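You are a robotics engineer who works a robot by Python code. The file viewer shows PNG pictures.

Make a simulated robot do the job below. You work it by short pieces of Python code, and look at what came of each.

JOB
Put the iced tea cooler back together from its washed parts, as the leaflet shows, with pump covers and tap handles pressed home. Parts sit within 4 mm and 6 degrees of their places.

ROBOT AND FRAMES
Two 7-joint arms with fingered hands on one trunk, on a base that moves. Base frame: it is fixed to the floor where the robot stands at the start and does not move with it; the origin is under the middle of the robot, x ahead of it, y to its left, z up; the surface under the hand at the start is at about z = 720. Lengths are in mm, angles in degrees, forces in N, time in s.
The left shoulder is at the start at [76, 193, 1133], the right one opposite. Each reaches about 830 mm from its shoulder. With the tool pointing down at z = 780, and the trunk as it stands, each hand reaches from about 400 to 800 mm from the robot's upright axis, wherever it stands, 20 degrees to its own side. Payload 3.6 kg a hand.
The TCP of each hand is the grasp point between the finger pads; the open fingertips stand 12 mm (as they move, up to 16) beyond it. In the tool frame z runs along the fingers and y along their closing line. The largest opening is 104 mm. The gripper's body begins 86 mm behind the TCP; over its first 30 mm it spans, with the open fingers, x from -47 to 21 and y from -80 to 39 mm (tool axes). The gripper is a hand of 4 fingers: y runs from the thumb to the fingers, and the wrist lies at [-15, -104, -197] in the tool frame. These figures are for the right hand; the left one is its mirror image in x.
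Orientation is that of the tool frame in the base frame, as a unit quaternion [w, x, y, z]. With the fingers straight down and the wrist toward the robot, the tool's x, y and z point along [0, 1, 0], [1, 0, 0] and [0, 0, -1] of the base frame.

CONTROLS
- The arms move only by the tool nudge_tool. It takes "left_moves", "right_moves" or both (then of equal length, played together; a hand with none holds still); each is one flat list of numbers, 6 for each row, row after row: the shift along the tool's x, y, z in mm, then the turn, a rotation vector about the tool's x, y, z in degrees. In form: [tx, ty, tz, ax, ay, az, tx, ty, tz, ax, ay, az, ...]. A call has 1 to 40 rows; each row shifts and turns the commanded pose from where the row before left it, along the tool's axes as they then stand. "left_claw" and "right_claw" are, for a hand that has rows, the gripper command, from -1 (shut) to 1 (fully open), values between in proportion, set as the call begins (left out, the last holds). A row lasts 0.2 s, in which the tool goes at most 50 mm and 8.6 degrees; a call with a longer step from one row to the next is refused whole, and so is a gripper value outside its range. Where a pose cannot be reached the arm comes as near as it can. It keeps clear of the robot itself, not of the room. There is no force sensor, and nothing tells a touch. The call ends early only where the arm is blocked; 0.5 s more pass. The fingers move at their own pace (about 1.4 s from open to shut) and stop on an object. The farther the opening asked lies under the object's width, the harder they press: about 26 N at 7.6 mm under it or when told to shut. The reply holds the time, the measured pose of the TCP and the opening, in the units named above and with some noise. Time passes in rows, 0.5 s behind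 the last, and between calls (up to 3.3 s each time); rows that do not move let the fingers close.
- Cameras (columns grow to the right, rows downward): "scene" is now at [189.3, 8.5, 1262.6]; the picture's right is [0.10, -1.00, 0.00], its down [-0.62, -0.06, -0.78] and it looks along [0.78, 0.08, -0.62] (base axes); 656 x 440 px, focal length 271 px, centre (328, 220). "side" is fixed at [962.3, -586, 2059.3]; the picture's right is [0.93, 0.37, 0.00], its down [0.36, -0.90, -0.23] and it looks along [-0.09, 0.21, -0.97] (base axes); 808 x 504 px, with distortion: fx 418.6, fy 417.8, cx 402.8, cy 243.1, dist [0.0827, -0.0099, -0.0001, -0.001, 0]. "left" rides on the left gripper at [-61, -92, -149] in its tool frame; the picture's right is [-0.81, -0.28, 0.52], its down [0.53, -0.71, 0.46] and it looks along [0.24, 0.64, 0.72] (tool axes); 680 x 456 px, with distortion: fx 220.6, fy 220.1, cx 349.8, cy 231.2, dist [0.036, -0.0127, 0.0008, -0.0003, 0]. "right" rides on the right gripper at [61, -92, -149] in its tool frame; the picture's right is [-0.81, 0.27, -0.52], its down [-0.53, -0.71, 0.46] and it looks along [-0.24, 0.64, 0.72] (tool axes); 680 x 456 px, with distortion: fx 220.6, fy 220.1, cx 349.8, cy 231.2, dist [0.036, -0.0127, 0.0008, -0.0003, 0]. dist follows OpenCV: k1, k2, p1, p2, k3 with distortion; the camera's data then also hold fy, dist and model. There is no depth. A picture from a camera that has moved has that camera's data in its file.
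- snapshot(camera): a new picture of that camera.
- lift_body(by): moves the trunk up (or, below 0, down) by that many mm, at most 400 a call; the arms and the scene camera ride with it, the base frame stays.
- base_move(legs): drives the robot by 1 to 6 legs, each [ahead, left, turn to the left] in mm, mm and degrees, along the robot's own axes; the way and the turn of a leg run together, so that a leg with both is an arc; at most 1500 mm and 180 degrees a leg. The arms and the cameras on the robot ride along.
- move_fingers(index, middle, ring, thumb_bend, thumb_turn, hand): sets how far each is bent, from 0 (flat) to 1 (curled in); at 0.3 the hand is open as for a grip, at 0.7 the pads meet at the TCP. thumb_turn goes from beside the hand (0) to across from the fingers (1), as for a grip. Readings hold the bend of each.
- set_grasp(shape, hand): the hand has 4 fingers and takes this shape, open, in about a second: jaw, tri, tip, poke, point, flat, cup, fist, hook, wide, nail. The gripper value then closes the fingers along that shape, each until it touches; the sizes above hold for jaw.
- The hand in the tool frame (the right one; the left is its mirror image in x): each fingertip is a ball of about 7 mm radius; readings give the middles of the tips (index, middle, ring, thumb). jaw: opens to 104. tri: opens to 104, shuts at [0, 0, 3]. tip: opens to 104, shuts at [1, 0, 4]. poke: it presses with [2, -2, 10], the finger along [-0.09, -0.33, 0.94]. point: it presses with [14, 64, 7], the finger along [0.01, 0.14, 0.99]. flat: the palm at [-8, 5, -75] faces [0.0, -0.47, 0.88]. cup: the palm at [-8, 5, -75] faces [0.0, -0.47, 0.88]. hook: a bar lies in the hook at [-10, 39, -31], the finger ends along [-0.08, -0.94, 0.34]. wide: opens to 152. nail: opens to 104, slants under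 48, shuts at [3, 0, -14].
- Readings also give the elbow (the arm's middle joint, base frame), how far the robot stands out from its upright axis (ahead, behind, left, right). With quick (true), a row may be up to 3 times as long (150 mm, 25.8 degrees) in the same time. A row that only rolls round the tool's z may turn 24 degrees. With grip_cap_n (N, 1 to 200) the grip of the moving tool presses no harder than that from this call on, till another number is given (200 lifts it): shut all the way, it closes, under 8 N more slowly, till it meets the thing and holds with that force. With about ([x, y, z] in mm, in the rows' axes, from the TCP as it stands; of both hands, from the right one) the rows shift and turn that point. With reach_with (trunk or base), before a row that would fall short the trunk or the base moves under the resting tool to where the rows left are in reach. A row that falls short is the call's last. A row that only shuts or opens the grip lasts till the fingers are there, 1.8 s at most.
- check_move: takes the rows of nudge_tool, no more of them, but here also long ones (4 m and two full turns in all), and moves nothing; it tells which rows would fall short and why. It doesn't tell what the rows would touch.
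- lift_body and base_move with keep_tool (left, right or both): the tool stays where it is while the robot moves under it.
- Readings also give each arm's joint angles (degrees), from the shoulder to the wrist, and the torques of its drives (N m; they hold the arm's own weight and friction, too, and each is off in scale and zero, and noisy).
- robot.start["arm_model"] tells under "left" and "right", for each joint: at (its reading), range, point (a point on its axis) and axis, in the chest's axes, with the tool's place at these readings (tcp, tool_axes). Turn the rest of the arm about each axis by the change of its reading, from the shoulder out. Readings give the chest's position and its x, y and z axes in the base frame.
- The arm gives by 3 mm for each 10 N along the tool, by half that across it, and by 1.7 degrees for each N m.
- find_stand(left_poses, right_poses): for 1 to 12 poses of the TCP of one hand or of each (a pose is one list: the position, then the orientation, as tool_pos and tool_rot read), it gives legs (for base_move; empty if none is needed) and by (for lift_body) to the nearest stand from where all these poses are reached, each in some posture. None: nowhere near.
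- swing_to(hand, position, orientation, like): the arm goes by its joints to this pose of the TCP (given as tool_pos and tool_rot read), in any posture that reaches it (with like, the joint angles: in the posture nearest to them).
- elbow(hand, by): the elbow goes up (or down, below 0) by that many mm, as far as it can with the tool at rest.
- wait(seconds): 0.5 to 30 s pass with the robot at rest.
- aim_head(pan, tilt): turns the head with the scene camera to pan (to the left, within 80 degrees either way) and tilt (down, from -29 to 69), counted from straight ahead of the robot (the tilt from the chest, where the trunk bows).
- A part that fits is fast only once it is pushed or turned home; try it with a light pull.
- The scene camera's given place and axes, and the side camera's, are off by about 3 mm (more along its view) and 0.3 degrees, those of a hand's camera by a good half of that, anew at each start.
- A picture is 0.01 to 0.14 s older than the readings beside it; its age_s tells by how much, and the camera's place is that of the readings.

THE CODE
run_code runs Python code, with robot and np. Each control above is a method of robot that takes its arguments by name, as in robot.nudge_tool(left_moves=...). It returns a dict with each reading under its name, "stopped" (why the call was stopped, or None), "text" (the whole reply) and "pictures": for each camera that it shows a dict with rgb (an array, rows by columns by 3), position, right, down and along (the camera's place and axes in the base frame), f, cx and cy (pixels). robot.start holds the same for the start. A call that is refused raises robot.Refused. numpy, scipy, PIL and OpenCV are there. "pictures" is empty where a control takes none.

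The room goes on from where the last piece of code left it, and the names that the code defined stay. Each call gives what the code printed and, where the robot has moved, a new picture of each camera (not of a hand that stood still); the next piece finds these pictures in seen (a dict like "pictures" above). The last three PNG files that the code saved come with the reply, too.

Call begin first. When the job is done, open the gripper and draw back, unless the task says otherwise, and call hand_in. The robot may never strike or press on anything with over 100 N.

Request:
begin()

```text
The code runs in /workdir/runs/start0.
clock: 0.0
left_tool_pos: [530.7, 238.2, 993.8]
left_tool_rot: [0.0, 0.707, 0.707, 0.0]
left_gripper_width: 103.6
left_shape: jaw
left_bend: [0.3, 0.3, 0.3, 0.3, 0.97]
left_fingertips: [[-6.1, 58.3, 2.8], [11.3, 59.0, 4.3], [27.6, 60.3, 0.1], [-0.1, -59.3, 1.0]]
left_joint angles: [74.2, 30.9, -9.7, 118.0, 35.2, -115.1, 24.1]
left_joint torques: [9.2, 3.31, 2.03, 2.18, -0.25, 0.94, 0.11]
left_elbow: [281.3, 352.6, 956.3]
right_tool_pos: [550.7, -186.3, 960.3]
right_tool_rot: [0.0, 0.707, 0.707, -0.001]
right_gripper_width: 103.8
right_shape: jaw
right_bend: [0.3, 0.3, 0.3, 0.3, 0.97]
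right_fingertips: [[6.2, 57.8, 3.0], [-11.1, 58.7, 3.8], [-27.6, 58.2, -0.3], [-0.1, -58.9, 1.9]]
right_joint angles: [90.4, 47.3, -46.6, 115.5, -131.6, 93.7, -130.3]
right_joint torques: [13.02, 1.98, 6.65, 1.5, -0.45, -0.57, 0.01]
right_elbow: [280.8, -408.2, 1033.6]
trunk travel left (down, up): [-367.0, 170.0]
robot x, y, heading: [-1.0, 0.1, 0.0]
stands out: [626.0, 269.0, 421.0, 485.0]
chest position: [58.7, 0.2, 1144.2]
chest axes: [[0.8605, 0.0, -0.5095], [0.0, 1.0, 0.0], [0.5095, 0.0, 0.8605]]
head pan, tilt: [5.6, 38.5]
at 0 s; pictures: scene, right, left, side
```

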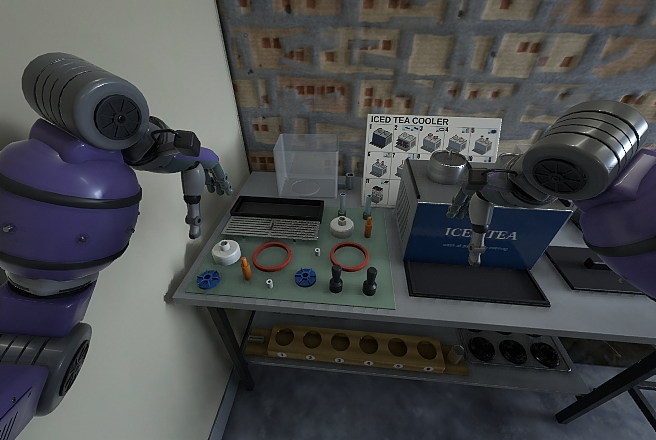

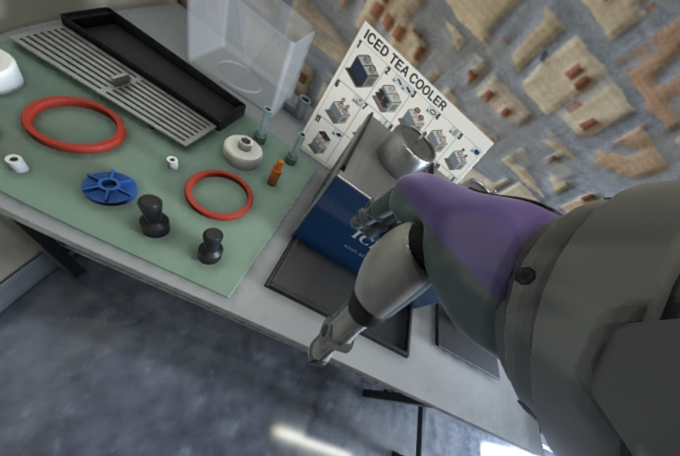

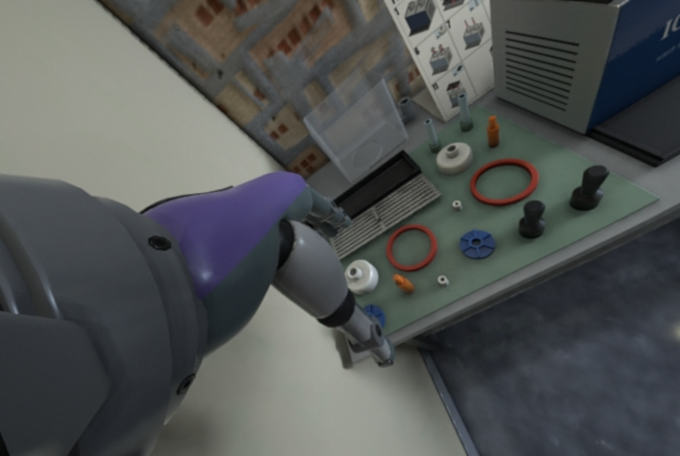

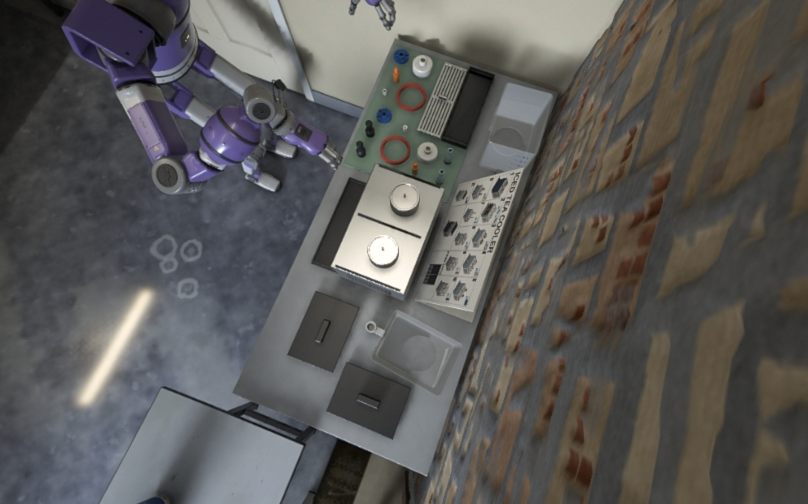

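```python
import cv2, numpy as np
from PIL import Image
print(robot.start.keys())
for k,p in robot.start['pictures'].items():
    print(k,{a:b for a,b in p.items() if a!='rgb'})
print(robot.start['arm_model'])
def crop(img,box,s,name):
    x0,y0,x1,y1=box
    c=img[y0:y1,x0:x1]
    c=cv2.resize(c,None,fx=s,fy=s,interpolation=cv2.INTER_CUBIC)
    Image.fromarray(c).save(name)
P=robot.start['pictures']
crop(P['scene']['rgb'],(350,100,520,220),6,'a.png')
crop(P['side']['rgb'],(290,20,580,440),3,'b.png')
crop(P['scene']['rgb'],(170,120,420,320),5,'c.png')
```

```text
dict_keys(['stopped', 'text', 'clock', 'left_tool_pos', 'left_tool_rot', 'left_gripper_width', 'left_shape', 'left_bend', 'left_fingertips', 'left_joint angles', 'left_joint torques', 'left_elbow', 'right_tool_pos', 'right_tool_rot', 'right_gripper_width', 'right_shape', 'right_bend', 'right_fingertips', 'right_joint angles', 'right_joint torques', 'right_elbow', 'trunk travel left (down, up)', 'robot x, y, heading', 'stands out', 'chest position', 'chest axes', 'head pan, tilt', 'pictures', 'arm_model'])
scene {'position': array([ 189.3,    8.5, 1262.6]), 'right': array([ 0.0983, -0.9952,  0.    ]), 'down': array([-0.6193, -0.0612, -0.7828]), 'along': array([ 0.779 ,  0.077 , -0.6223]), 'f': 270.7, 'cx': 328.0, 'cy': 220.0, 'age_s': 0.042}
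right {'position': array([ 457.9, -123.6, 1109.6]), 'right': array([ 0.275 , -0.8102,  0.5177]), 'down': array([-0.713 , -0.5331, -0.4555]), 'along': array([ 0.645 , -0.2438, -0.7242]), 'f': 220.6, 'cx': 349.8, 'cy': 231.2, 'fy': 220.1, 'dist': array([ 0.036 , -0.0127,  0.0008, -0.0003,  0.    ]), 'model': 'radial', 'age_s': 0.037}
left {'position': array([ 439.4,  177.4, 1142. ]), 'right': array([-0.2746, -0.8105, -0.5174]), 'down': array([-0.7132,  0.5326, -0.4558]), 'along': array([ 0.6449,  0.2439, -0.7243]), 'f': 220.6, 'cx': 349.8, 'cy': 231.2, 'fy': 220.1, 'dist': array([ 0.036 , -0.0127,  0.0008, -0.0003,  0.    ]), 'model': 'radial', 'age_s': 0.035}
side {'position': array([ 962.3, -586. , 2059.3]), 'right': array([0.9279, 0.3729, 0.    ]), 'down': array([ 0.363 , -0.9033, -0.2287]), 'along': array([-0.0853,  0.2122, -0.9735]), 'f': 418.6, 'cx': 402.8, 'cy': 243.1, 'fy': 417.8, 'dist': array([ 0.0827, -0.0099, -0.0001, -0.001 ,  0.    ]), 'model': 'radial', 'age_s': 0.048}
{'left': {'at': [74.23, 30.92, -9.75, 118.01, 35.24, -115.08, 24.08], 'range': [[-66.0, 170.0], [-23.0, 147.0], [-147.0, 147.0], [2.0, 144.0], [-164.0, 164.0], [-115.0, 115.0], [-172.0, 172.0]], 'point': [[20.0, 124.6, 0.0], [20.0, 192.6, 0.0], [97.3, 240.7, -21.8], [287.8, 348.7, -45.8], [306.8, 325.9, 46.2], [291.6, 253.5, 227.6], [342.5, 253.5, 206.6]], 'axis': [[0.0, -1.0, 0.0], [0.2718, 0.0, 0.9623], [-0.8256, -0.5138, 0.2332], [0.4413, -0.8455, -0.3006], [0.0773, 0.3695, -0.926], [-0.1553, -0.913, -0.3773], [-0.9247, 0.0, 0.3806]], 'slides': [False, False, False, False, False, False, False], 'tcp': [482.0, 238.5, 111.0], 'tool_axes': [[0.0, 1.0, 0.0], [0.8605, 0.0, 0.5095], [0.5095, 0.0, -0.8605]]}, 'right': {'at': [90.4, 47.33, -46.63, 115.52, -131.56, 93.68, -130.27], 'range': [[-66.0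, 170.0], [-23.0, 147.0], [-147.0, 147.0], [2.0, 144.0], [-164.0, 164.0], [-115.0, 115.0], [-172.0, 172.0]], 'point': [[20.0, -124.6, 0.0], [20.0, -192.6, 0.0], [83.4, -261.4, 0.4], [246.9, -407.7, 21.6], [288.5, -350.6, 87.6], [325.0, -201.5, 209.2], [375.8, -201.5, 188.3]], 'axis': [[0.0, -1.0, 0.0], [0.0069, 0.0, -1.0], [0.6777, -0.7353, 0.0047], [-0.5099, -0.4654, 0.7234], [0.1861, 0.7614, 0.621], [-0.2902, 0.6464, -0.7056], [0.9248, -0.0001, -0.3804]], 'slides': [False, False, False, False, False, False, False], 'tcp': [515.4, -186.6, 92.8], 'tool_axes': [[0.0001, 1.0, 0.0], [0.8604, -0.0001, 0.5097], [0.5097, -0.0001, -0.8604]]}}
at 0 s; pictures: a.png, b.png, c.png
```

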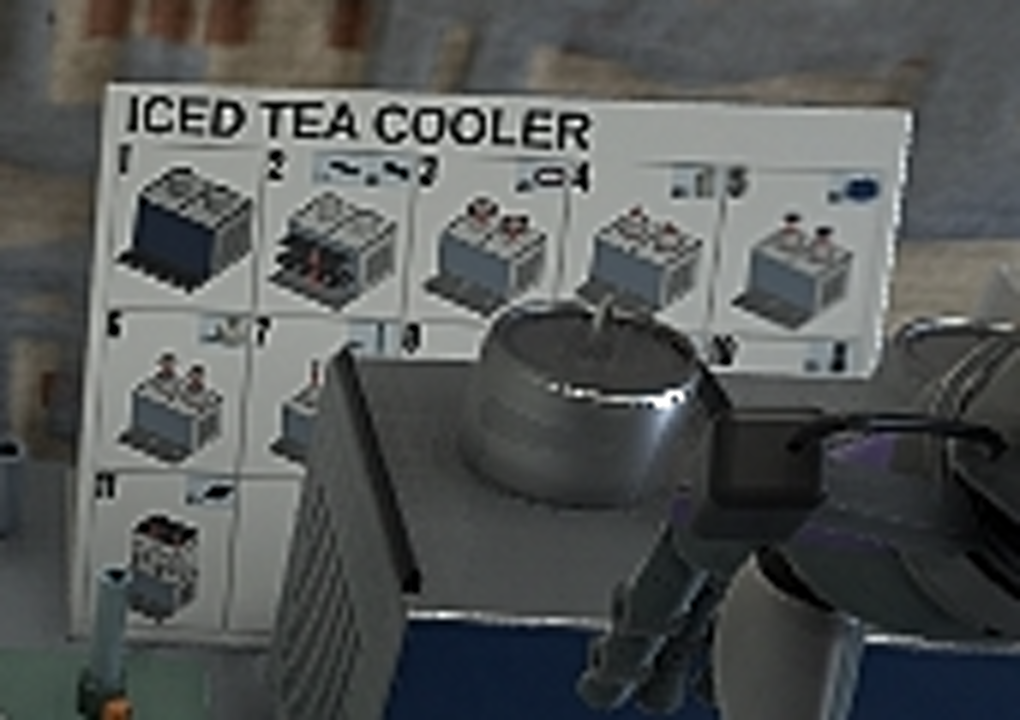

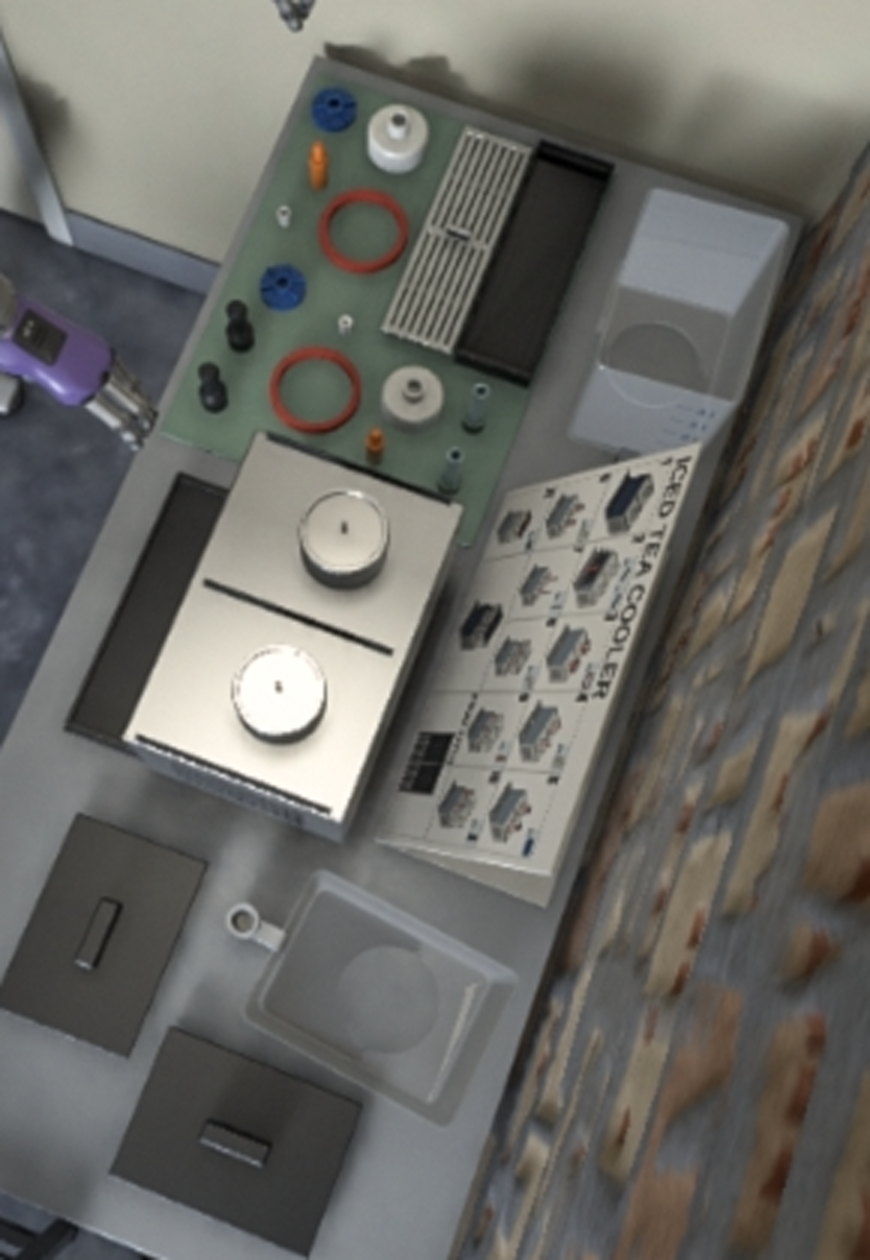

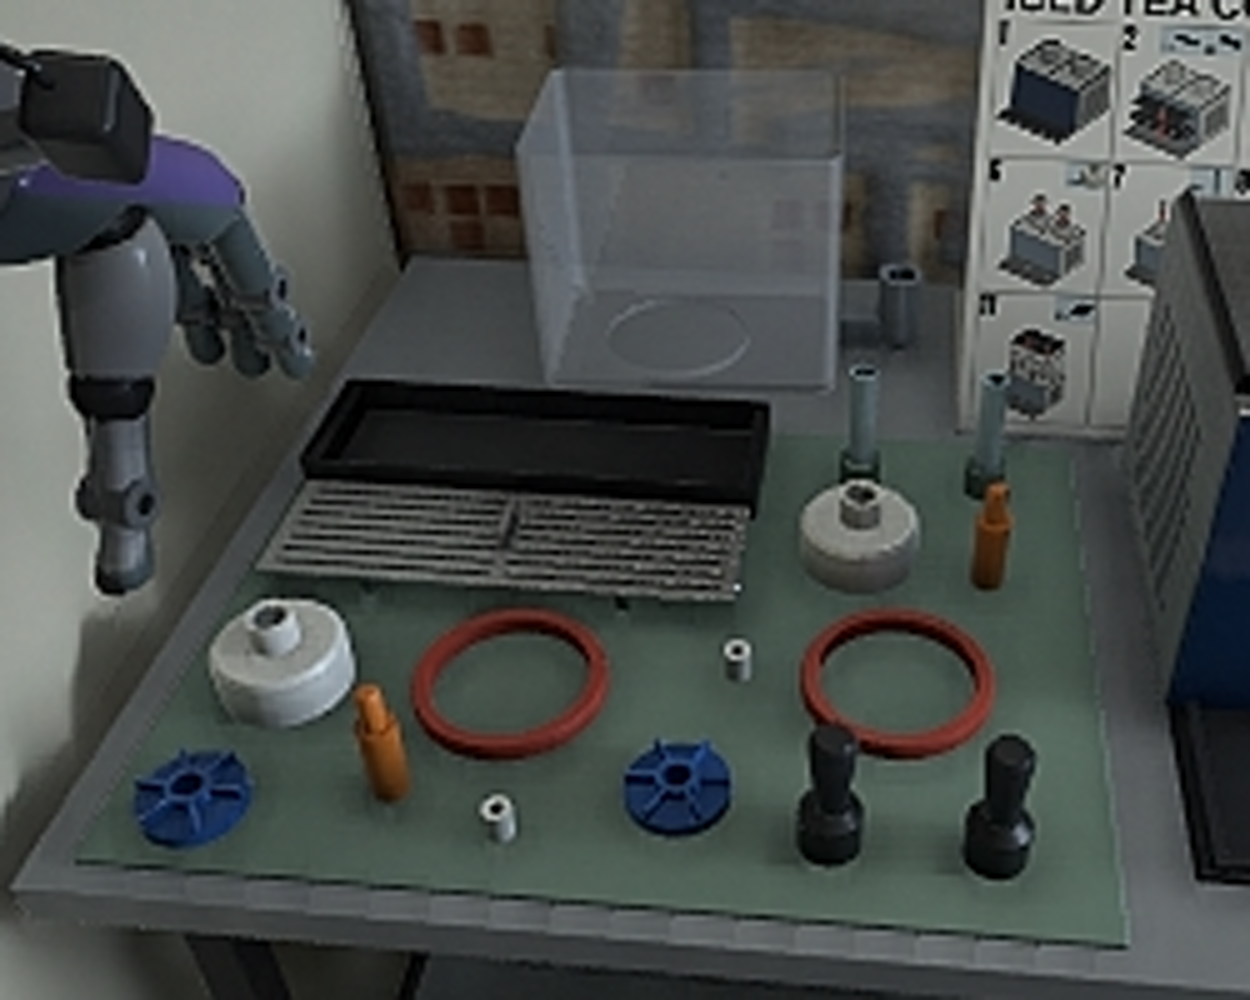

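```python
import time
from scipy.spatial.transform import Rotation as Rot
from scipy.optimize import least_squares
np.set_printoptions(precision=1,suppress=True,linewidth=160)
def camK(p):
    K=np.array([[p['f'],0,p['cx']],[0,p.get('fy',p['f']),p['cy']],[0,0,1.]])
    d=np.array(p.get('dist',np.zeros(5)),float)
    R=np.array([p['right'],p['down'],p['along']],float)
    return K,d,R,np.array(p['position'],float)
def ray(p,u,v):
    K,d,R,c=camK(p)
    n=cv2.undistortPointsIter(np.array([[[u,v]]],float),K,d,None,None,(cv2.TERM_CRITERIA_COUNT|cv2.TERM_CRITERIA_EPS,50,1e-9))[0,0]
    r=R.T@np.array([n[0],n[1],1.]); return c,r/np.linalg.norm(r)
def onz(p,u,v,z):
    c,r=ray(p,u,v); return c+r*(z-c[2])/r[2]
def proj(p,X):
    K,d,R,c=camK(p)
    X=np.atleast_2d(np.array(X,float))
    Y=(X-c)@R.T
    x=Y[:,0]/Y[:,2]; y=Y[:,1]/Y[:,2]; r2=x*x+y*y
    k=1+d[0]*r2+d[1]*r2*r2+d[4]*r2**3
    xd=x*k+2*d[2]*x*y+d[3]*(r2+2*x*x); yd=y*k+d[2]*(r2+2*y*y)+2*d[3]*x*y
    return np.stack([K[0,0]*xd+K[0,2],K[1,1]*yd+K[1,2]],1)
def tri(obs):
    A=np.zeros((3,3));b=np.zeros(3);rs=[]
    for p,u,v in obs:
        c,r=ray(p,u,v); M=np.eye(3)-np.outer(r,r); A+=M;b+=M@c; rs.append((c,M))
    X=np.linalg.solve(A,b)
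    return X,[round(float(np.linalg.norm(M@(X-c))),1) for c,M in rs]
S0=P['scene'];D0=P['side']
def fa(x,y): return (350+(x+.5)/6-.5,100+(y+.5)/6-.5)
def fb(x,y): return (290+(x+.5)/3-.5,20+(y+.5)/3-.5)
def fc(x,y): return (170+(x+.5)/5-.5,120+(y+.5)/5-.5)
pairs={'imp1':((190,785),(335,105)),'imp2':((678,775),(283,283)),'cov1':((273,615),(399,118)),'cov2':((860,492),(414,385)),
'sl1':((497,805),(283,211)),'sl2':((737,650),(345,320)),'valve1':((368,690),(318,146)),'valve2':((997,487),(376,434)),
'h1':((833,740),(236,309)),'h2':((1011,750),(208,372)),'tube1':((864,372),(480,390)),'tube2':((995,380),(455,453)),
'tabcorner':((12,890),(318,58)),'matc':((1127,945),(160,435)),'ring1':((511,682),(364,230)),'ring2':((897,682),(315,389))}
for k,(a,b) in pairs.items():
    print(k,*tri([(S0,*fc(*a)),(D0,*fb(*b))]))
print('pin1',tri([(S0,*fa(607,300)),(D0,*fb(345,522))]))
print('topFL',tri([(S0,*fa(408,615)),(D0,*fb(258,432))]))
print('topBL',tri([(S0,*fa(338,355)),(D0,*fb(462,505))]))
print('leafTL',tri([(S0,*fa(108,85)),(D0,*fb(700,445))]))
print('leafTR',tri([(S0,*fa(912,112)),(D0,*fb(548,875))]))
print('leafBL',tri([(S0,*fa(70,635)),(D0,*fb(508,490))]))
for n,(x,y) in dict(tabFR=(235,392),tabBR=(427,474),tabBL=(556,92),lid1=(323,331),lid2=(368,401),bowl2=(420,352)).items():
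    print(n,onz(D0,x,y,720))
```

```text
imp1 [586.3 338.7 746. ] [2.5, 2.5]
imp2 [616.6 104.6 744.5] [2.6, 2.6]
cov1 [670.9 324.2 781.5] [1.3, 1.3]
cov2 [806.4  27.3 778.3] [3.0, 3.0]
sl1 [583.9 184.9 752.2] [2.8, 2.8]
sl2 [700.8  86.3 748.8] [2.8, 2.8]
valve1 [604.1 244.4 802.8] [2.9, 2.9]
valve2 [791.9 -49.9 798.6] [3.8, 3.8]
h1 [596.   27.4 801.1] [3.3, 3.3]
h2 [597.4 -52.3 801.2] [4.0, 4.0]
tube1 [878.3  30.6 814.3] [2.7, 2.7]
tube2 [879.  -47.3 813.7] [1.8, 1.8]
tabcorner [536.2 408.5 721.4] [3.6, 3.6]
matc [ 555.3 -111.3  723.5] [4.4, 4.4]
ring1 [676.5 205.3 737.9] [2.1, 2.1]
ring2 [698.5   0.3 735.8] [2.4, 2.4]
pin1 (array([ 823. , -223.4,  992.6]), [1.3, 1.3])
topFL (array([ 700.9, -143.1,  918.9]), [2.6, 2.6])
topBL (array([ 911.4, -141.9,  922.6]), [1.4, 1.4])
leafTL (array([1094.3,  -32.2,  986.4]), [2.1, 2.1])
leafTR (array([1098.7, -449.1,  984.4]), [2.1, 2.1])
leafBL (array([944.2, -31.2, 730.6]), [1.5, 1.5])
tabFR [ 552.5 -902.2  720. ]
tabBR [1161.8 -896.7  720. ]
tabBL [1141.2  414.2  720. ]
lid1 [ 719.6 -647.8  720. ]
lid2 [ 929.6 -783.   720. ]
bowl2 [1023.  -594.7  720. ]
at 0 s; pictures: none, as the robot has not moved
```

```python
ST=dict(robot.start)
def upd(r):
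    for k,v in r.items():
        if k!='pictures': ST[k]=v
    return r
def q2R(q): return Rot.from_quat([q[1],q[2],q[3],q[0]]).as_matrix()
def R2q(R):
    q=Rot.from_matrix(R).as_quat(); return [float(q[3]),float(q[0]),float(q[1]),float(q[2])]
def pose(h): return np.array(ST[h+'_tool_pos'],float),q2R(ST[h+'_tool_rot'])
RD=np.array([[0,1,0],[1,0,0],[0,0,-1.]])
def Rz(a): return Rot.from_euler('z',a,degrees=True).as_matrix()
def Ry(a): return Rot.from_euler('y',a,degrees=True).as_matrix()
def Rx(a): return Rot.from_euler('x',a,degrees=True).as_matrix()
def ori(yaw=0,pitch=0,roll=0):
    # pitch>0: fingers swing forward (away from wrist side); yaw about world z
    return Rz(yaw)@Ry(-pitch)@Rx(roll)@RD
def mkrows(p0,R0,wps,step=40,astep=7.5):
    rows=[]
    for w in wps:
        p1=np.array(w[0],float);R1=w[1] if w[1] is not None else R0
        st=w[2] if len(w)>2 else step
        rv=Rot.from_matrix(R0.T@R1).as_rotvec()
        n=max(1,int(np.ceil(max(np.linalg.norm(p1-p0)/st,np.degrees(np.linalg.norm(rv))/astep)-1e-6)))
        Rc=R0
        for i in range(n):
            t=Rc.T@((p1-p0)/n)
            rows.append(list(t)+list(np.degrees(rv/n)))
            Rc=Rc@Rot.from_rotvec(rv/n).as_matrix()
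        p0,R0=p1,R1
    return rows
def flat(rows): return [round(float(x),4) for r in rows for x in r]
def chk(h,wps,**k):
    p,R=pose(h)
    rows=mkrows(p,R,wps,step=5000,astep=60)
    r=robot.check_move(**{h+'_moves':flat(rows)})
    return r['text']
print(chk('right',[([650,-250,1150],ori(0,30)),([900,-250,1150],ori(-20,45))]))
r=robot.find_stand(right_poses=[[823,-223,1100]+R2q(ori()),[823,-383,1100]+R2q(ori()),[600,0,750]+R2q(ori())])
print(r)
```

```text
right hand would fall short: row 2 (row 2: joint 5 at its end (1 is at the shoulder); short by 20.0 mm and 2.0 degrees; no clear posture reaches the last pose from here; it does with the base 100.0 mm ahead and 0.0 to the left; with reach_with the robot looks for a place from which the rows are in reach)
right fingertips at the last pose, as now bent (base frame): [[941.0, -260.0, 1190.0], [937.0, -276.0, 1190.0], [929.0, -291.0, 1193.0], [861.0, -237.0, 1108.0]]
{'stopped': None, 'text': 'legs: [[225.0, -75.0, 0.0]]\nby: 0.0', 'legs': [[225.0, -75.0, 0.0]], 'by': 0.0, 'pictures': {}}
at 0 s; pictures: scene, side
```

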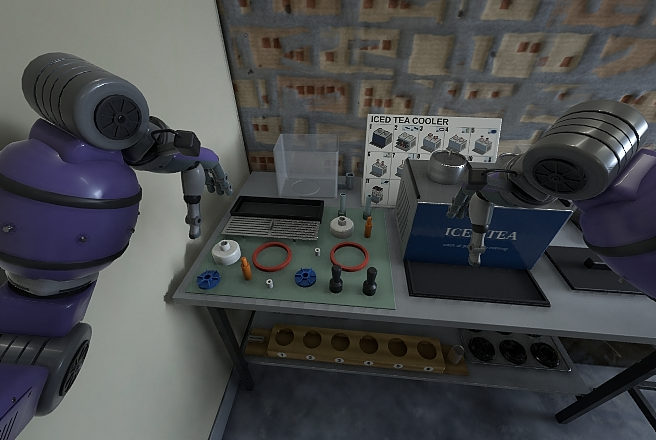

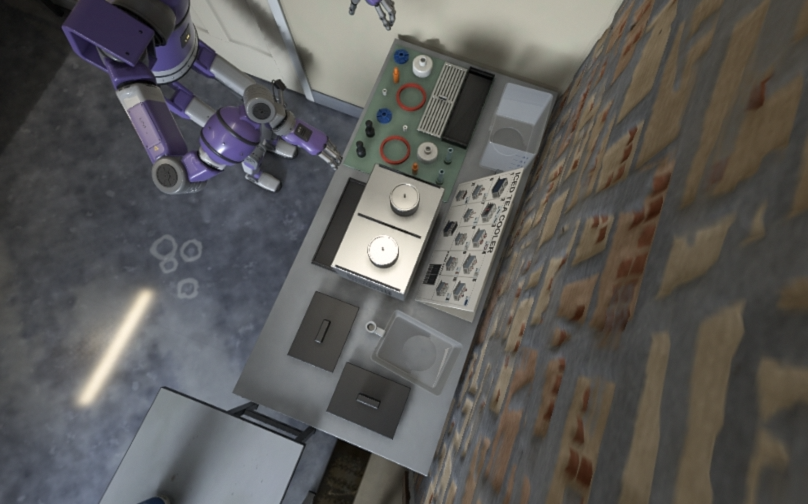

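```python
AM=robot.start['arm_model']
def fk(h,q,chest=None,full=False):
    m=AM[h]; R=np.eye(3); t=np.zeros(3); pts=[];axs=[]
    for i in range(7):
        a=np.array(m['axis'][i]);a=a/np.linalg.norm(a); p=np.array(m['point'][i])
        pts.append(R@p+t);axs.append(R@a)
        Ri=Rot.from_rotvec(a*np.radians(q[i]-m['at'][i])).as_matrix()
        t=R@(p-Ri@p)+t; R=R@Ri
    P_=R@np.array(m['tcp'])+t; T=R@np.array(m['tool_axes']).T
    if chest is None: chest=(np.array(ST['chest position']),np.array(ST['chest axes']).T)
    c,C=chest
    if full: return C@P_+c,C@T,np.array(pts)@C.T+c,np.array(axs)@C.T
    return C@P_+c,C@T
for h in('left','right'):
    print(*fk(h,ST[h+'_joint angles'],full=True),sep='\n')
for n,(x,y,z) in dict(wall1=(310,103,0),wall2=(360,120,0),foot1=(295,153,20),foot2=(279,186,20),t2a=(164,388,720),t2b=(303,446,720)).items():
    print(n,onz(D0,x,y,z))
r=upd(robot.lift_body(by=170)); print(r['text'])
```

```text
[530.  238.9 994. ]
[[-0.  1. -0.]
 [ 1.  0. -0.]
 [-0. -0. -1.]]
[[  75.9  124.8 1134. ]
 [  75.9  192.8 1134. ]
 [ 131.3  240.9 1075.8]
 [ 283.   348.8  958. ]
 [ 346.2  326.1 1027.5]
 [ 425.6  253.9 1191.4]
 [ 458.7  253.9 1147.4]]
[[ 0.  -1.   0. ]
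 [ 0.7  0.   0.7]
 [-0.6 -0.5  0.6]
 [ 0.2 -0.8 -0.5]
 [-0.4  0.4 -0.8]
 [-0.3 -0.9 -0.2]
 [-0.6 -0.   0.8]]
[ 549.7 -186.4  961.6]
[[ 0.  1.  0.]
 [ 1. -0. -0.]
 [-0.  0. -1.]]
[[  75.9 -124.4 1134. ]
 [  75.9 -192.4 1134. ]
 [ 130.7 -261.2 1102. ]
 [ 282.3 -407.4 1036.9]
 [ 351.7 -350.3 1072.6]
 [ 445.  -201.3 1158.7]
 [ 478.1 -201.3 1114.9]]
[[ 0.  -1.   0. ]
 [-0.5  0.  -0.9]
 [ 0.6 -0.7 -0.3]
 [-0.1 -0.5  0.9]
 [ 0.5  0.8  0.4]
 [-0.6  0.6 -0.5]
 [ 0.6 -0.  -0.8]]
wall1 [ 25.8 399.3   0. ]
wall2 [314.  409.8   0. ]
foot1 [81.4 97.8 20. ]
foot2 [ 83.2 -98.6  20. ]
t2a [ 356.3 -964.1  720. ]
t2b [ 802.7 -961.7  720. ]
clock: 2.6
left_tool_pos: [531.2, 237.7, 1160.9]
left_tool_rot: [0.0, 0.708, 0.706, -0.001]
left_gripper_width: 104.1
left_shape: jaw
left_bend: [0.3, 0.3, 0.3, 0.3, 0.97]
left_fingertips: [[-6.1, 58.3, 2.8], [11.3, 59.0, 4.3], [27.6, 60.3, 0.1], [-0.1, -59.3, 1.0]]
left_joint angles: [58.2, 29.7, -17.2, 100.6, 33.2, -103.8, 20.8]
left_joint torques: [10.33, 3.29, 1.91, 3.24, -0.11, 0.88, 0.1]
left_elbow: [236.0, 341.9, 1158.9]
right_tool_pos: [550.8, -185.2, 1128.6]
right_tool_rot: [0.0, 0.706, 0.708, -0.001]
right_gripper_width: 103.7
right_shape: jaw
right_bend: [0.3, 0.3, 0.3, 0.3, 0.97]
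right_fingertips: [[6.2, 57.8, 3.0], [-11.1, 58.7, 3.8], [-27.6, 58.2, -0.3], [-0.1, -58.9, 1.9]]
right_joint angles: [82.1, 44.8, -65.7, 97.2, -126.8, 79.3, -132.1]
right_joint torques: [14.9, 0.74, 6.68, 1.34, -0.43, -0.6, 0.0]
right_elbow: [239.2, -393.1, 1260.8]
trunk travel left (down, up): [-536.0, 0.0]
robot x, y, heading: [-0.9, 0.1, 0.0]
stands out: [626.0, 260.0, 413.0, 469.0]
chest position: [-13.9, -0.4, 1313.9]
chest axes: [[0.9916, 0.0, -0.1291], [0.0, 1.0, 0.0], [0.1291, 0.0, 0.9916]]
head pan, tilt: [5.6, 38.5]
at 3 s; pictures: scene, right, left, side
```

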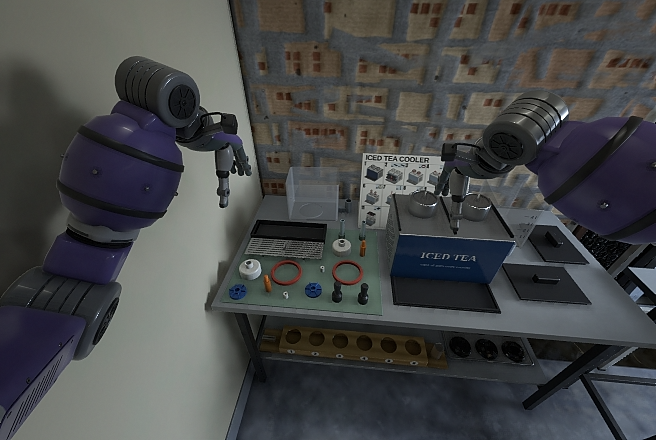

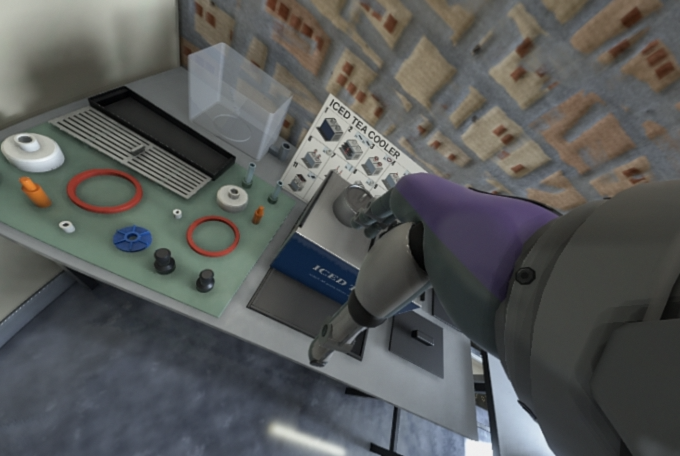

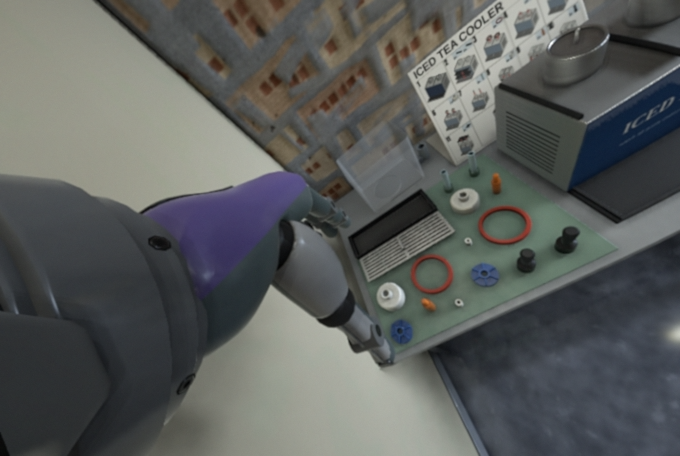

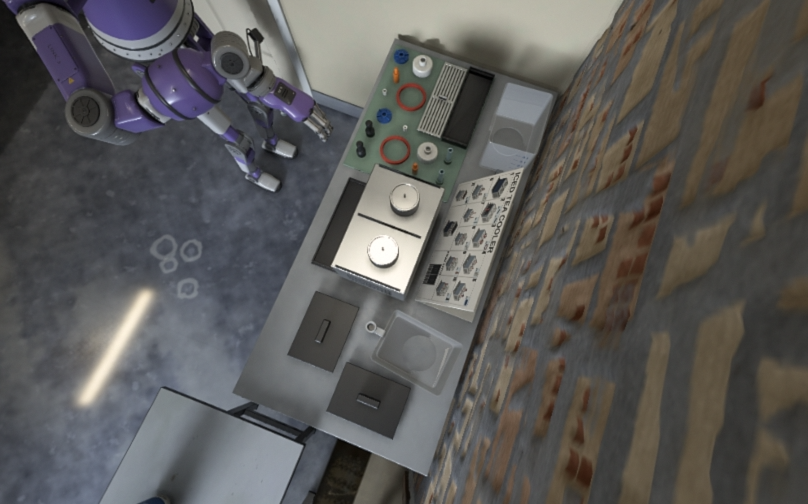

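```python
V1={k:dict(v) for k,v in seen.items()}
r=upd(robot.base_move(legs=[[0,-150,0],[260,0,0]])); print(r['text'])
```

```text
clock: 6.5
left_tool_pos: [786.3, 93.5, 1161.8]
left_tool_rot: [0.001, 0.707, 0.708, 0.0]
left_gripper_width: 104.1
left_shape: jaw
left_bend: [0.3, 0.3, 0.3, 0.3, 0.97]
left_fingertips: [[-6.1, 58.3, 2.8], [11.3, 59.0, 4.3], [27.6, 60.3, 0.1], [-0.1, -59.3, 1.0]]
left_joint angles: [58.2, 29.8, -17.2, 100.7, 33.2, -103.8, 20.8]
left_joint torques: [10.49, 3.16, 2.55, 3.26, -0.17, 0.85, 0.11]
left_elbow: [490.9, 192.1, 1158.2]
right_tool_pos: [806.0, -331.2, 1129.7]
right_tool_rot: [0.0, 0.706, 0.708, 0.0]
right_gripper_width: 103.7
right_shape: jaw
right_bend: [0.3, 0.3, 0.3, 0.3, 0.97]
right_fingertips: [[6.2, 57.8, 3.0], [-11.1, 58.7, 3.8], [-27.6, 58.2, -0.3], [-0.1, -58.9, 1.9]]
right_joint angles: [82.2, 44.8, -65.7, 97.2, -126.7, 79.4, -132.2]
right_joint torques: [15.76, 0.86, 7.04, 1.52, -0.33, -0.56, -0.04]
right_elbow: [497.9, -539.3, 1259.2]
trunk travel left (down, up): [-534.0, 2.0]
robot x, y, heading: [253.3, -149.2, -0.0]
stands out: [627.0, 260.0, 413.0, 469.0]
chest position: [240.4, -146.5, 1313.0]
chest axes: [[0.9916, 0.0026, -0.1296], [-0.0026, 1.0, 0.0], [0.1296, 0.0003, 0.9916]]
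head pan, tilt: [5.6, 38.5]
at 6 s; pictures: scene, right, left, side
```

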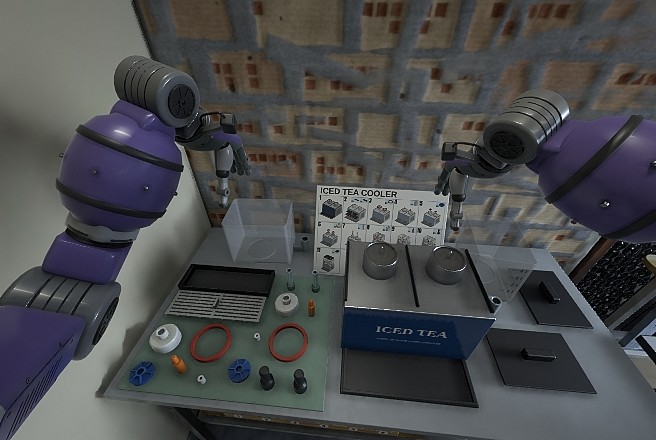

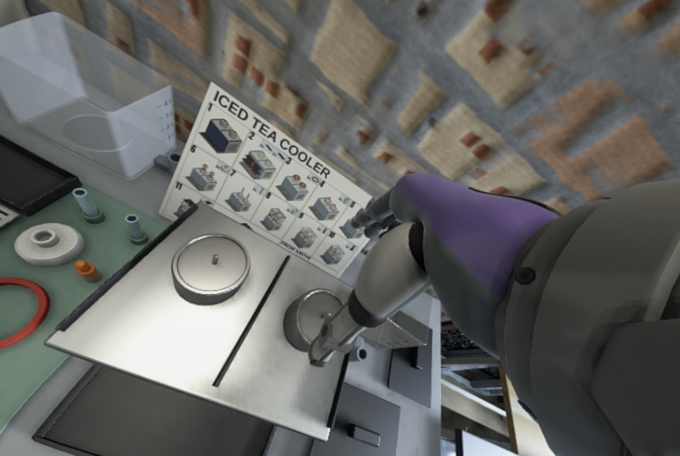

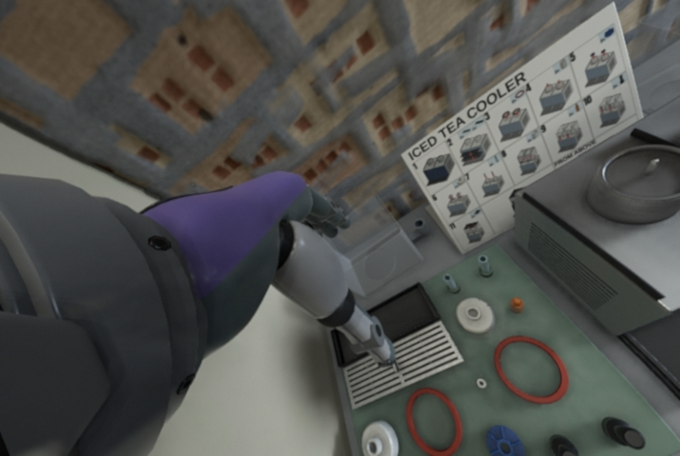

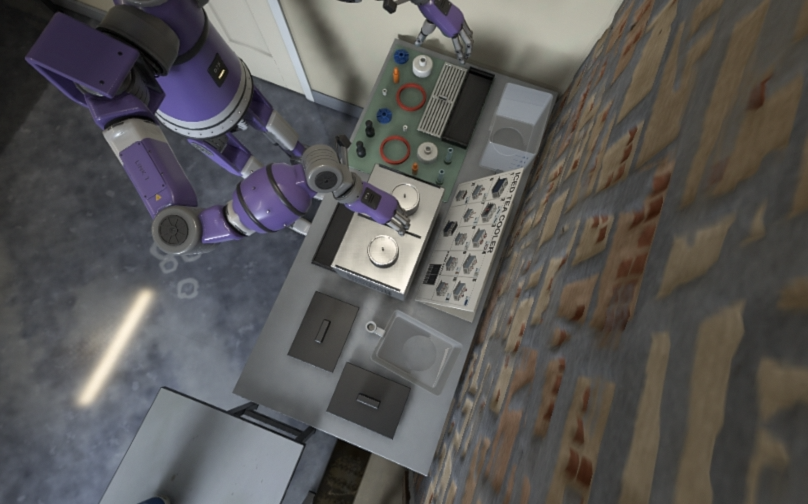

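```python
V2={k:dict(v) for k,v in seen.items()}
LAST={}
def brief(h=None):
    for hh in ([h] if h else ['left','right']):
        p,R=pose(hh)
        print(hh,'pos',p,'z',np.round(R[:,2],2).tolist(),'y',np.round(R[:,1],2).tolist(),'w',ST[hh+'_gripper_width'],'q',ST[hh+'_joint angles'],'elb',ST[hh+'_elbow'])
def run(h,rows,claw=None,**kw):
    r=None
    for i in range(0,len(rows),40):
        a={h+'_moves':flat(rows[i:i+40])}
        if claw is not None: a[h+'_claw']=claw
        r=upd(robot.nudge_tool(**a,**kw))
        LAST.update(r['pictures'])
        if r['stopped']:
            print('STOPPED:',r['stopped']); break
    return r
def go(h,p=None,R=None,step=40,claw=None,via=(),check=True,fix=0,astep=7.5,**kw):
    p0,R0=pose(h)
    if p is None: p=p0
    if R is None: R=R0
    wps=list(via)+[(p,R)]
    if check:
        t=robot.check_move(**{h+'_moves':flat(mkrows(p0,R0,wps,step=100,astep=15))})['text']
        if 'fall short' in t and 'would fall short' in t:
            print(t); raise RuntimeError('short')
    r=run(h,mkrows(p0,R0,wps,step=step,astep=astep),claw,**kw)
    for i in range(fix):
        p1,R1=pose(h)
        if r['stopped'] or (np.linalg.norm(p1-p)<0.7 and np.degrees(np.linalg.norm(Rot.from_matrix(R1.T@R).as_rotvec()))<0.4): break
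        r=run(h,mkrows(p1,R1,[(p,R)]))
    p1,R1=pose(h)
    print('go',h,'at',p1,'err',p1-p,'rot err %.1f'%np.degrees(np.linalg.norm(Rot.from_matrix(R1.T@R).as_rotvec())),'w',ST[h+'_gripper_width'])
    return r
def snap(c):
    r=robot.snapshot(camera=c); LAST.update(r['pictures']); return r['pictures'][c]
def rectify(p,O,ex,ey,w,h,s):
    xs,ys=np.meshgrid((np.arange(int(w*s))+.5)/s,(np.arange(int(h*s))+.5)/s)
    X=np.array(O)+xs[...,None]*np.array(ex)+ys[...,None]*np.array(ey)
    uv=proj(p,X.reshape(-1,3)).reshape(xs.shape+(2,)).astype(np.float32)
    return cv2.remap(p['rgb'],uv[...,0],uv[...,1],cv2.INTER_CUBIC)
def save(a,n): Image.fromarray(a).save(n)
print(chk('right',[([980,-400,1040],ori(-35,15))]))
```

```text
every row is in reach
right fingertips at the last pose, as now bent (base frame): [[1029.0, -428.0, 1052.0], [1021.0, -443.0, 1052.0], [1010.0, -456.0, 1055.0], [933.0, -368.0, 1023.0]]
at 6 s; pictures: scene, side
```

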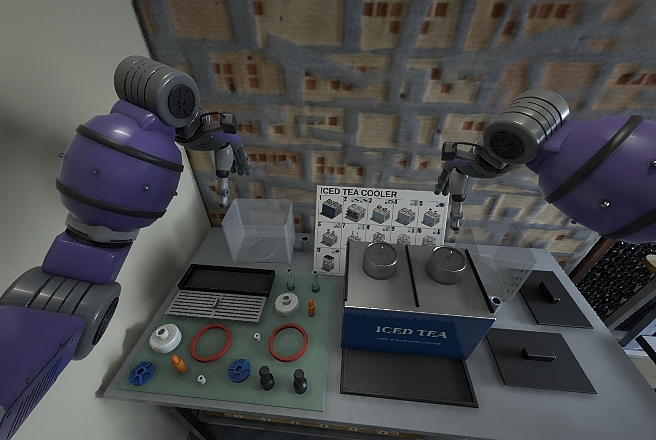

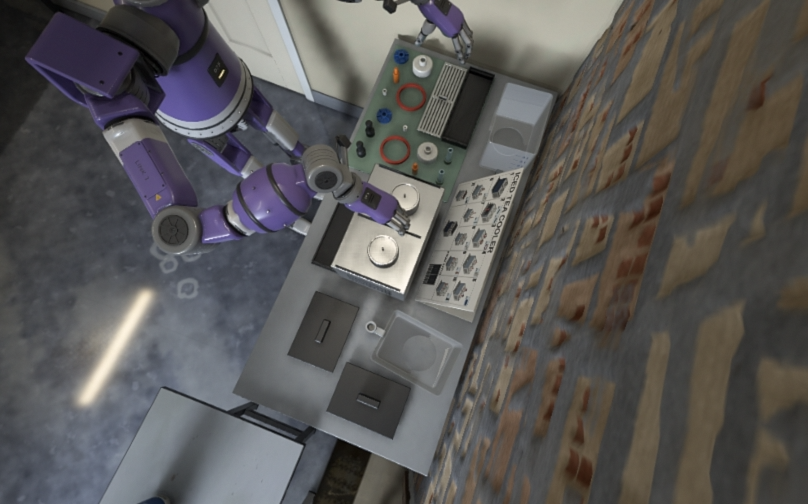

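```python
go('right',[1000,-400,1020],ori(-35,10),via=[([950,-380,1100],ori(-25,10))])
p=snap('right')
O=np.array([1094.3,-25,986.4]);ex=np.array([0,-1.,0]);ey=np.array([944.2-1094.3,0,730.6-986.4]);ey/=np.linalg.norm(ey)
save(rectify(p,O,ex,ey,440,310,3.5),'a.png')
brief()
```

```text
right hand would fall short: row 3 (row 3: the arm is stretched; short by 33.0 mm and 3.0 degrees; the last pose is in reach with the trunk moved by -150.0 mm; with reach_with the robot looks for a place from which the rows are in reach)
right fingertips at the last pose, as now bent (base frame): [[1050.0, -428.0, 1027.0], [1041.0, -443.0, 1027.0], [1031.0, -457.0, 1030.0], [952.0, -367.0, 1008.0]]
Traceback (most recent call last):
  File "code7", line 2, in <module>
    go('right',[1000,-400,1020],ori(-35,10),via=[([950,-380,1100],ori(-25,10))])
    ~~^^^^^^^^^^^^^^^^^^^^^^^^^^^^^^^^^^^^^^^^^^^^^^^^^^^^^^^^^^^^^^^^^^^^^^^^^^
  File "code6", line 26, in go
    print(t); raise RuntimeError('short')
              ^^^^^^^^^^^^^^^^^^^^^^^^^^^
RuntimeError: short
at 6 s; pictures: scene, side
```

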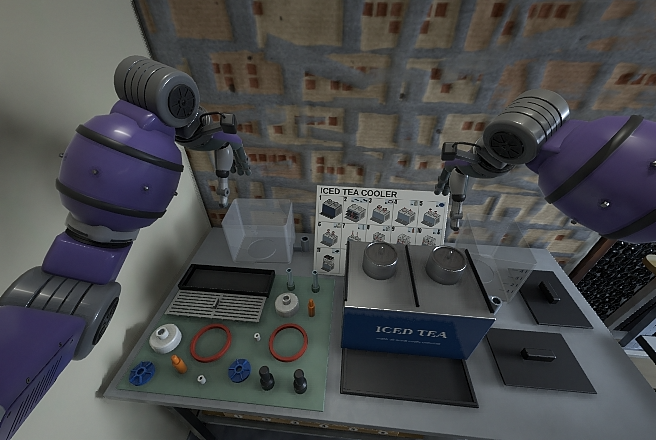

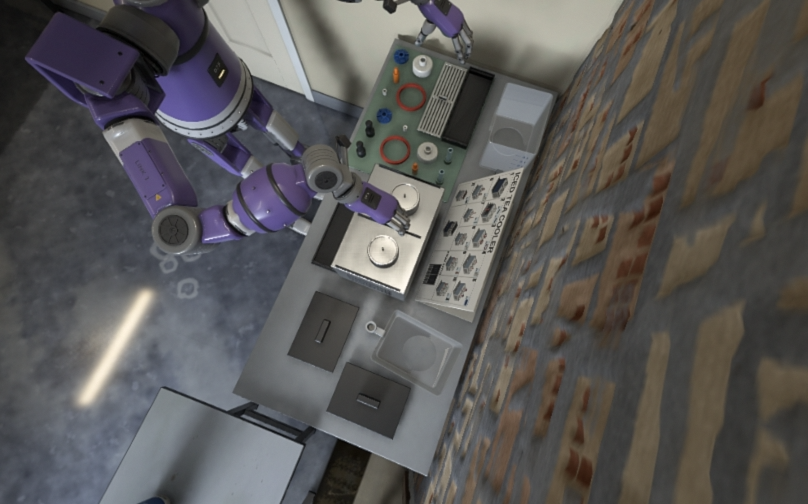

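```python
r=upd(robot.lift_body(by=-110,keep_tool='both')); print(r['stopped'],ST['chest position'],ST['chest axes']); brief()
go('right',[1000,-400,1020],ori(-35,10),via=[([950,-380,1100],ori(-25,10))])
p=snap('right')
O=np.array([1094.3,-25,986.4]);ex=np.array([0,-1.,0]);ey=np.array([944.2-1094.3,0,730.6-986.4]);ey/=np.linalg.norm(ey)
save(rectify(p,O,ex,ey,440,310,3.5),'a.png')
brief()
```

```text
None [303.3, -146.0, 1199.8] [[0.8978, 0.0023, -0.4404], [-0.0026, 1.0, 0.0], [0.4404, 0.0012, 0.8978]]
left pos [ 785.1   93.5 1163.7] z [0.01, 0.0, -1.0] y [1.0, 0.0, 0.01] w 104.1 q [96.3, 40.8, -26.0, 107.7, 53.9, -115.2, 34.7] elb [560.8, 242.5, 1129.2]
right pos [ 805.6 -330.5 1131.9] z [0.01, 0.0, -1.0] y [1.0, 0.0, 0.01] w 103.7 q [108.2, 46.0, -53.1, 107.3, -118.2, 99.2, -131.1] elb [553.5, -547.3, 1176.0]
go right at [ 997.6 -399.9 1016.8] err [-2.4  0.1 -3.2] rot err 0.5 w 103.7
left pos [ 785.1   93.3 1162.4] z [0.01, 0.0, -1.0] y [1.0, 0.0, 0.01] w 104.1 q [95.7, 40.8, -26.1, 107.8, 53.8, -114.9, 34.7] elb [560.8, 243.1, 1132.0]
right pos [ 997.6 -399.9 1016.8] z [0.13, -0.1, -0.99] y [0.81, -0.57, 0.16] w 103.7 q [106.7, 25.0, -69.0, 56.2, -148.3, 77.8, -115.4] elb [614.8, -444.7, 1158.8]
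at 11 s; pictures: scene, right, side, a.png
```

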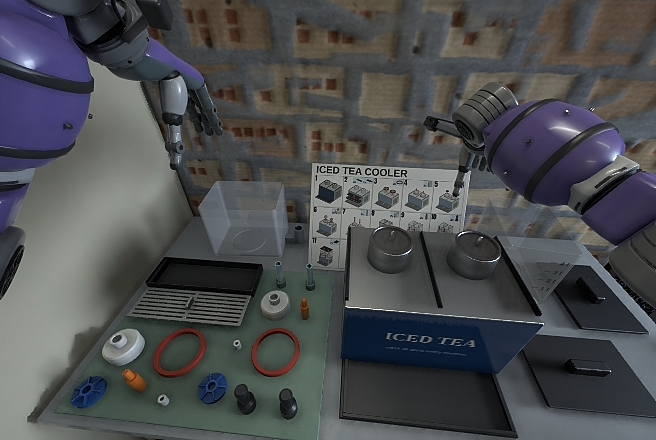

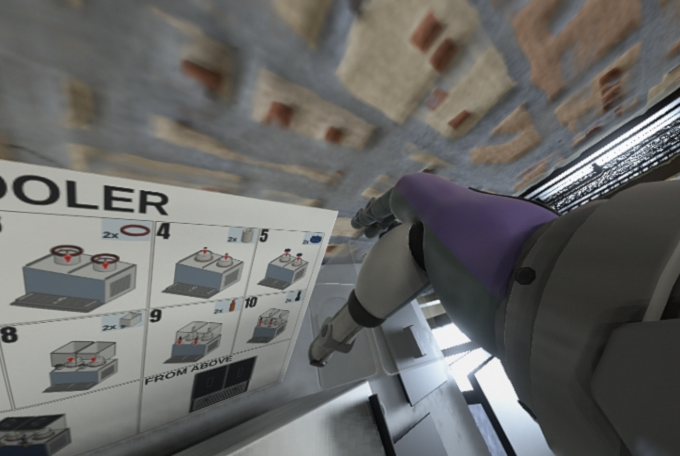

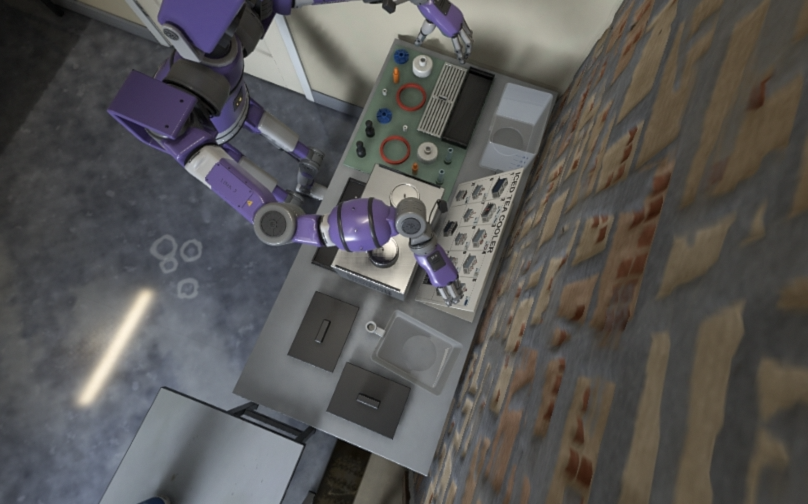

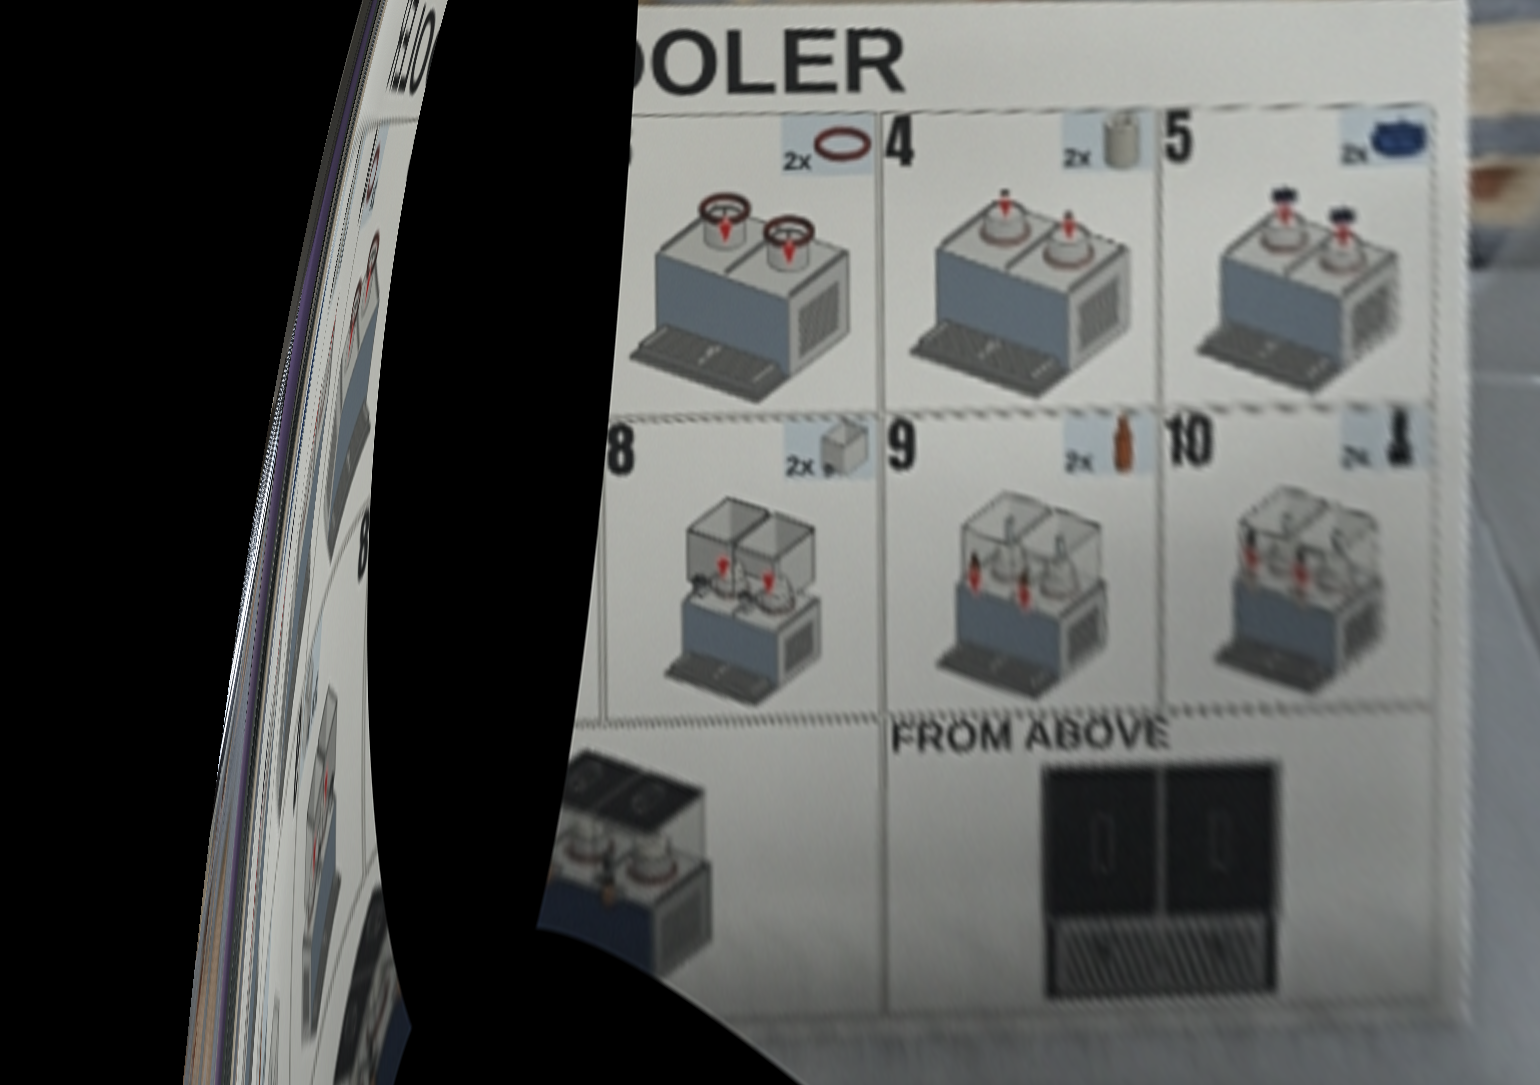

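```python
V3={k:dict(v) for k,v in seen.items()}
go('right',[985,-220,1030],ori(-10,0),via=[([980,-380,1060],ori(-25,5))])
p=snap('right')
save(rectify(p,O,ex,ey,300,310,4),'a.png')
brief()
```

```text
go right at [ 986.3 -220.4 1031. ] err [ 1.3 -0.4  1. ] rot err 0.2 w 103.7
left pos [ 785.    93.5 1162.5] z [0.01, 0.0, -1.0] y [1.0, 0.0, 0.01] w 104.1 q [95.7, 40.8, -26.1, 107.8, 53.8, -114.9, 34.7] elb [560.8, 243.1, 1132.0]
right pos [ 986.3 -220.4 1031. ] z [0.0, -0.0, -1.0] y [0.98, -0.17, 0.0] w 103.7 q [111.5, 8.6, -69.0, 46.4, -134.0, 75.1, -133.9] elb [633.6, -357.5, 1179.4]
at 13 s; pictures: scene, right, side, a.png
```

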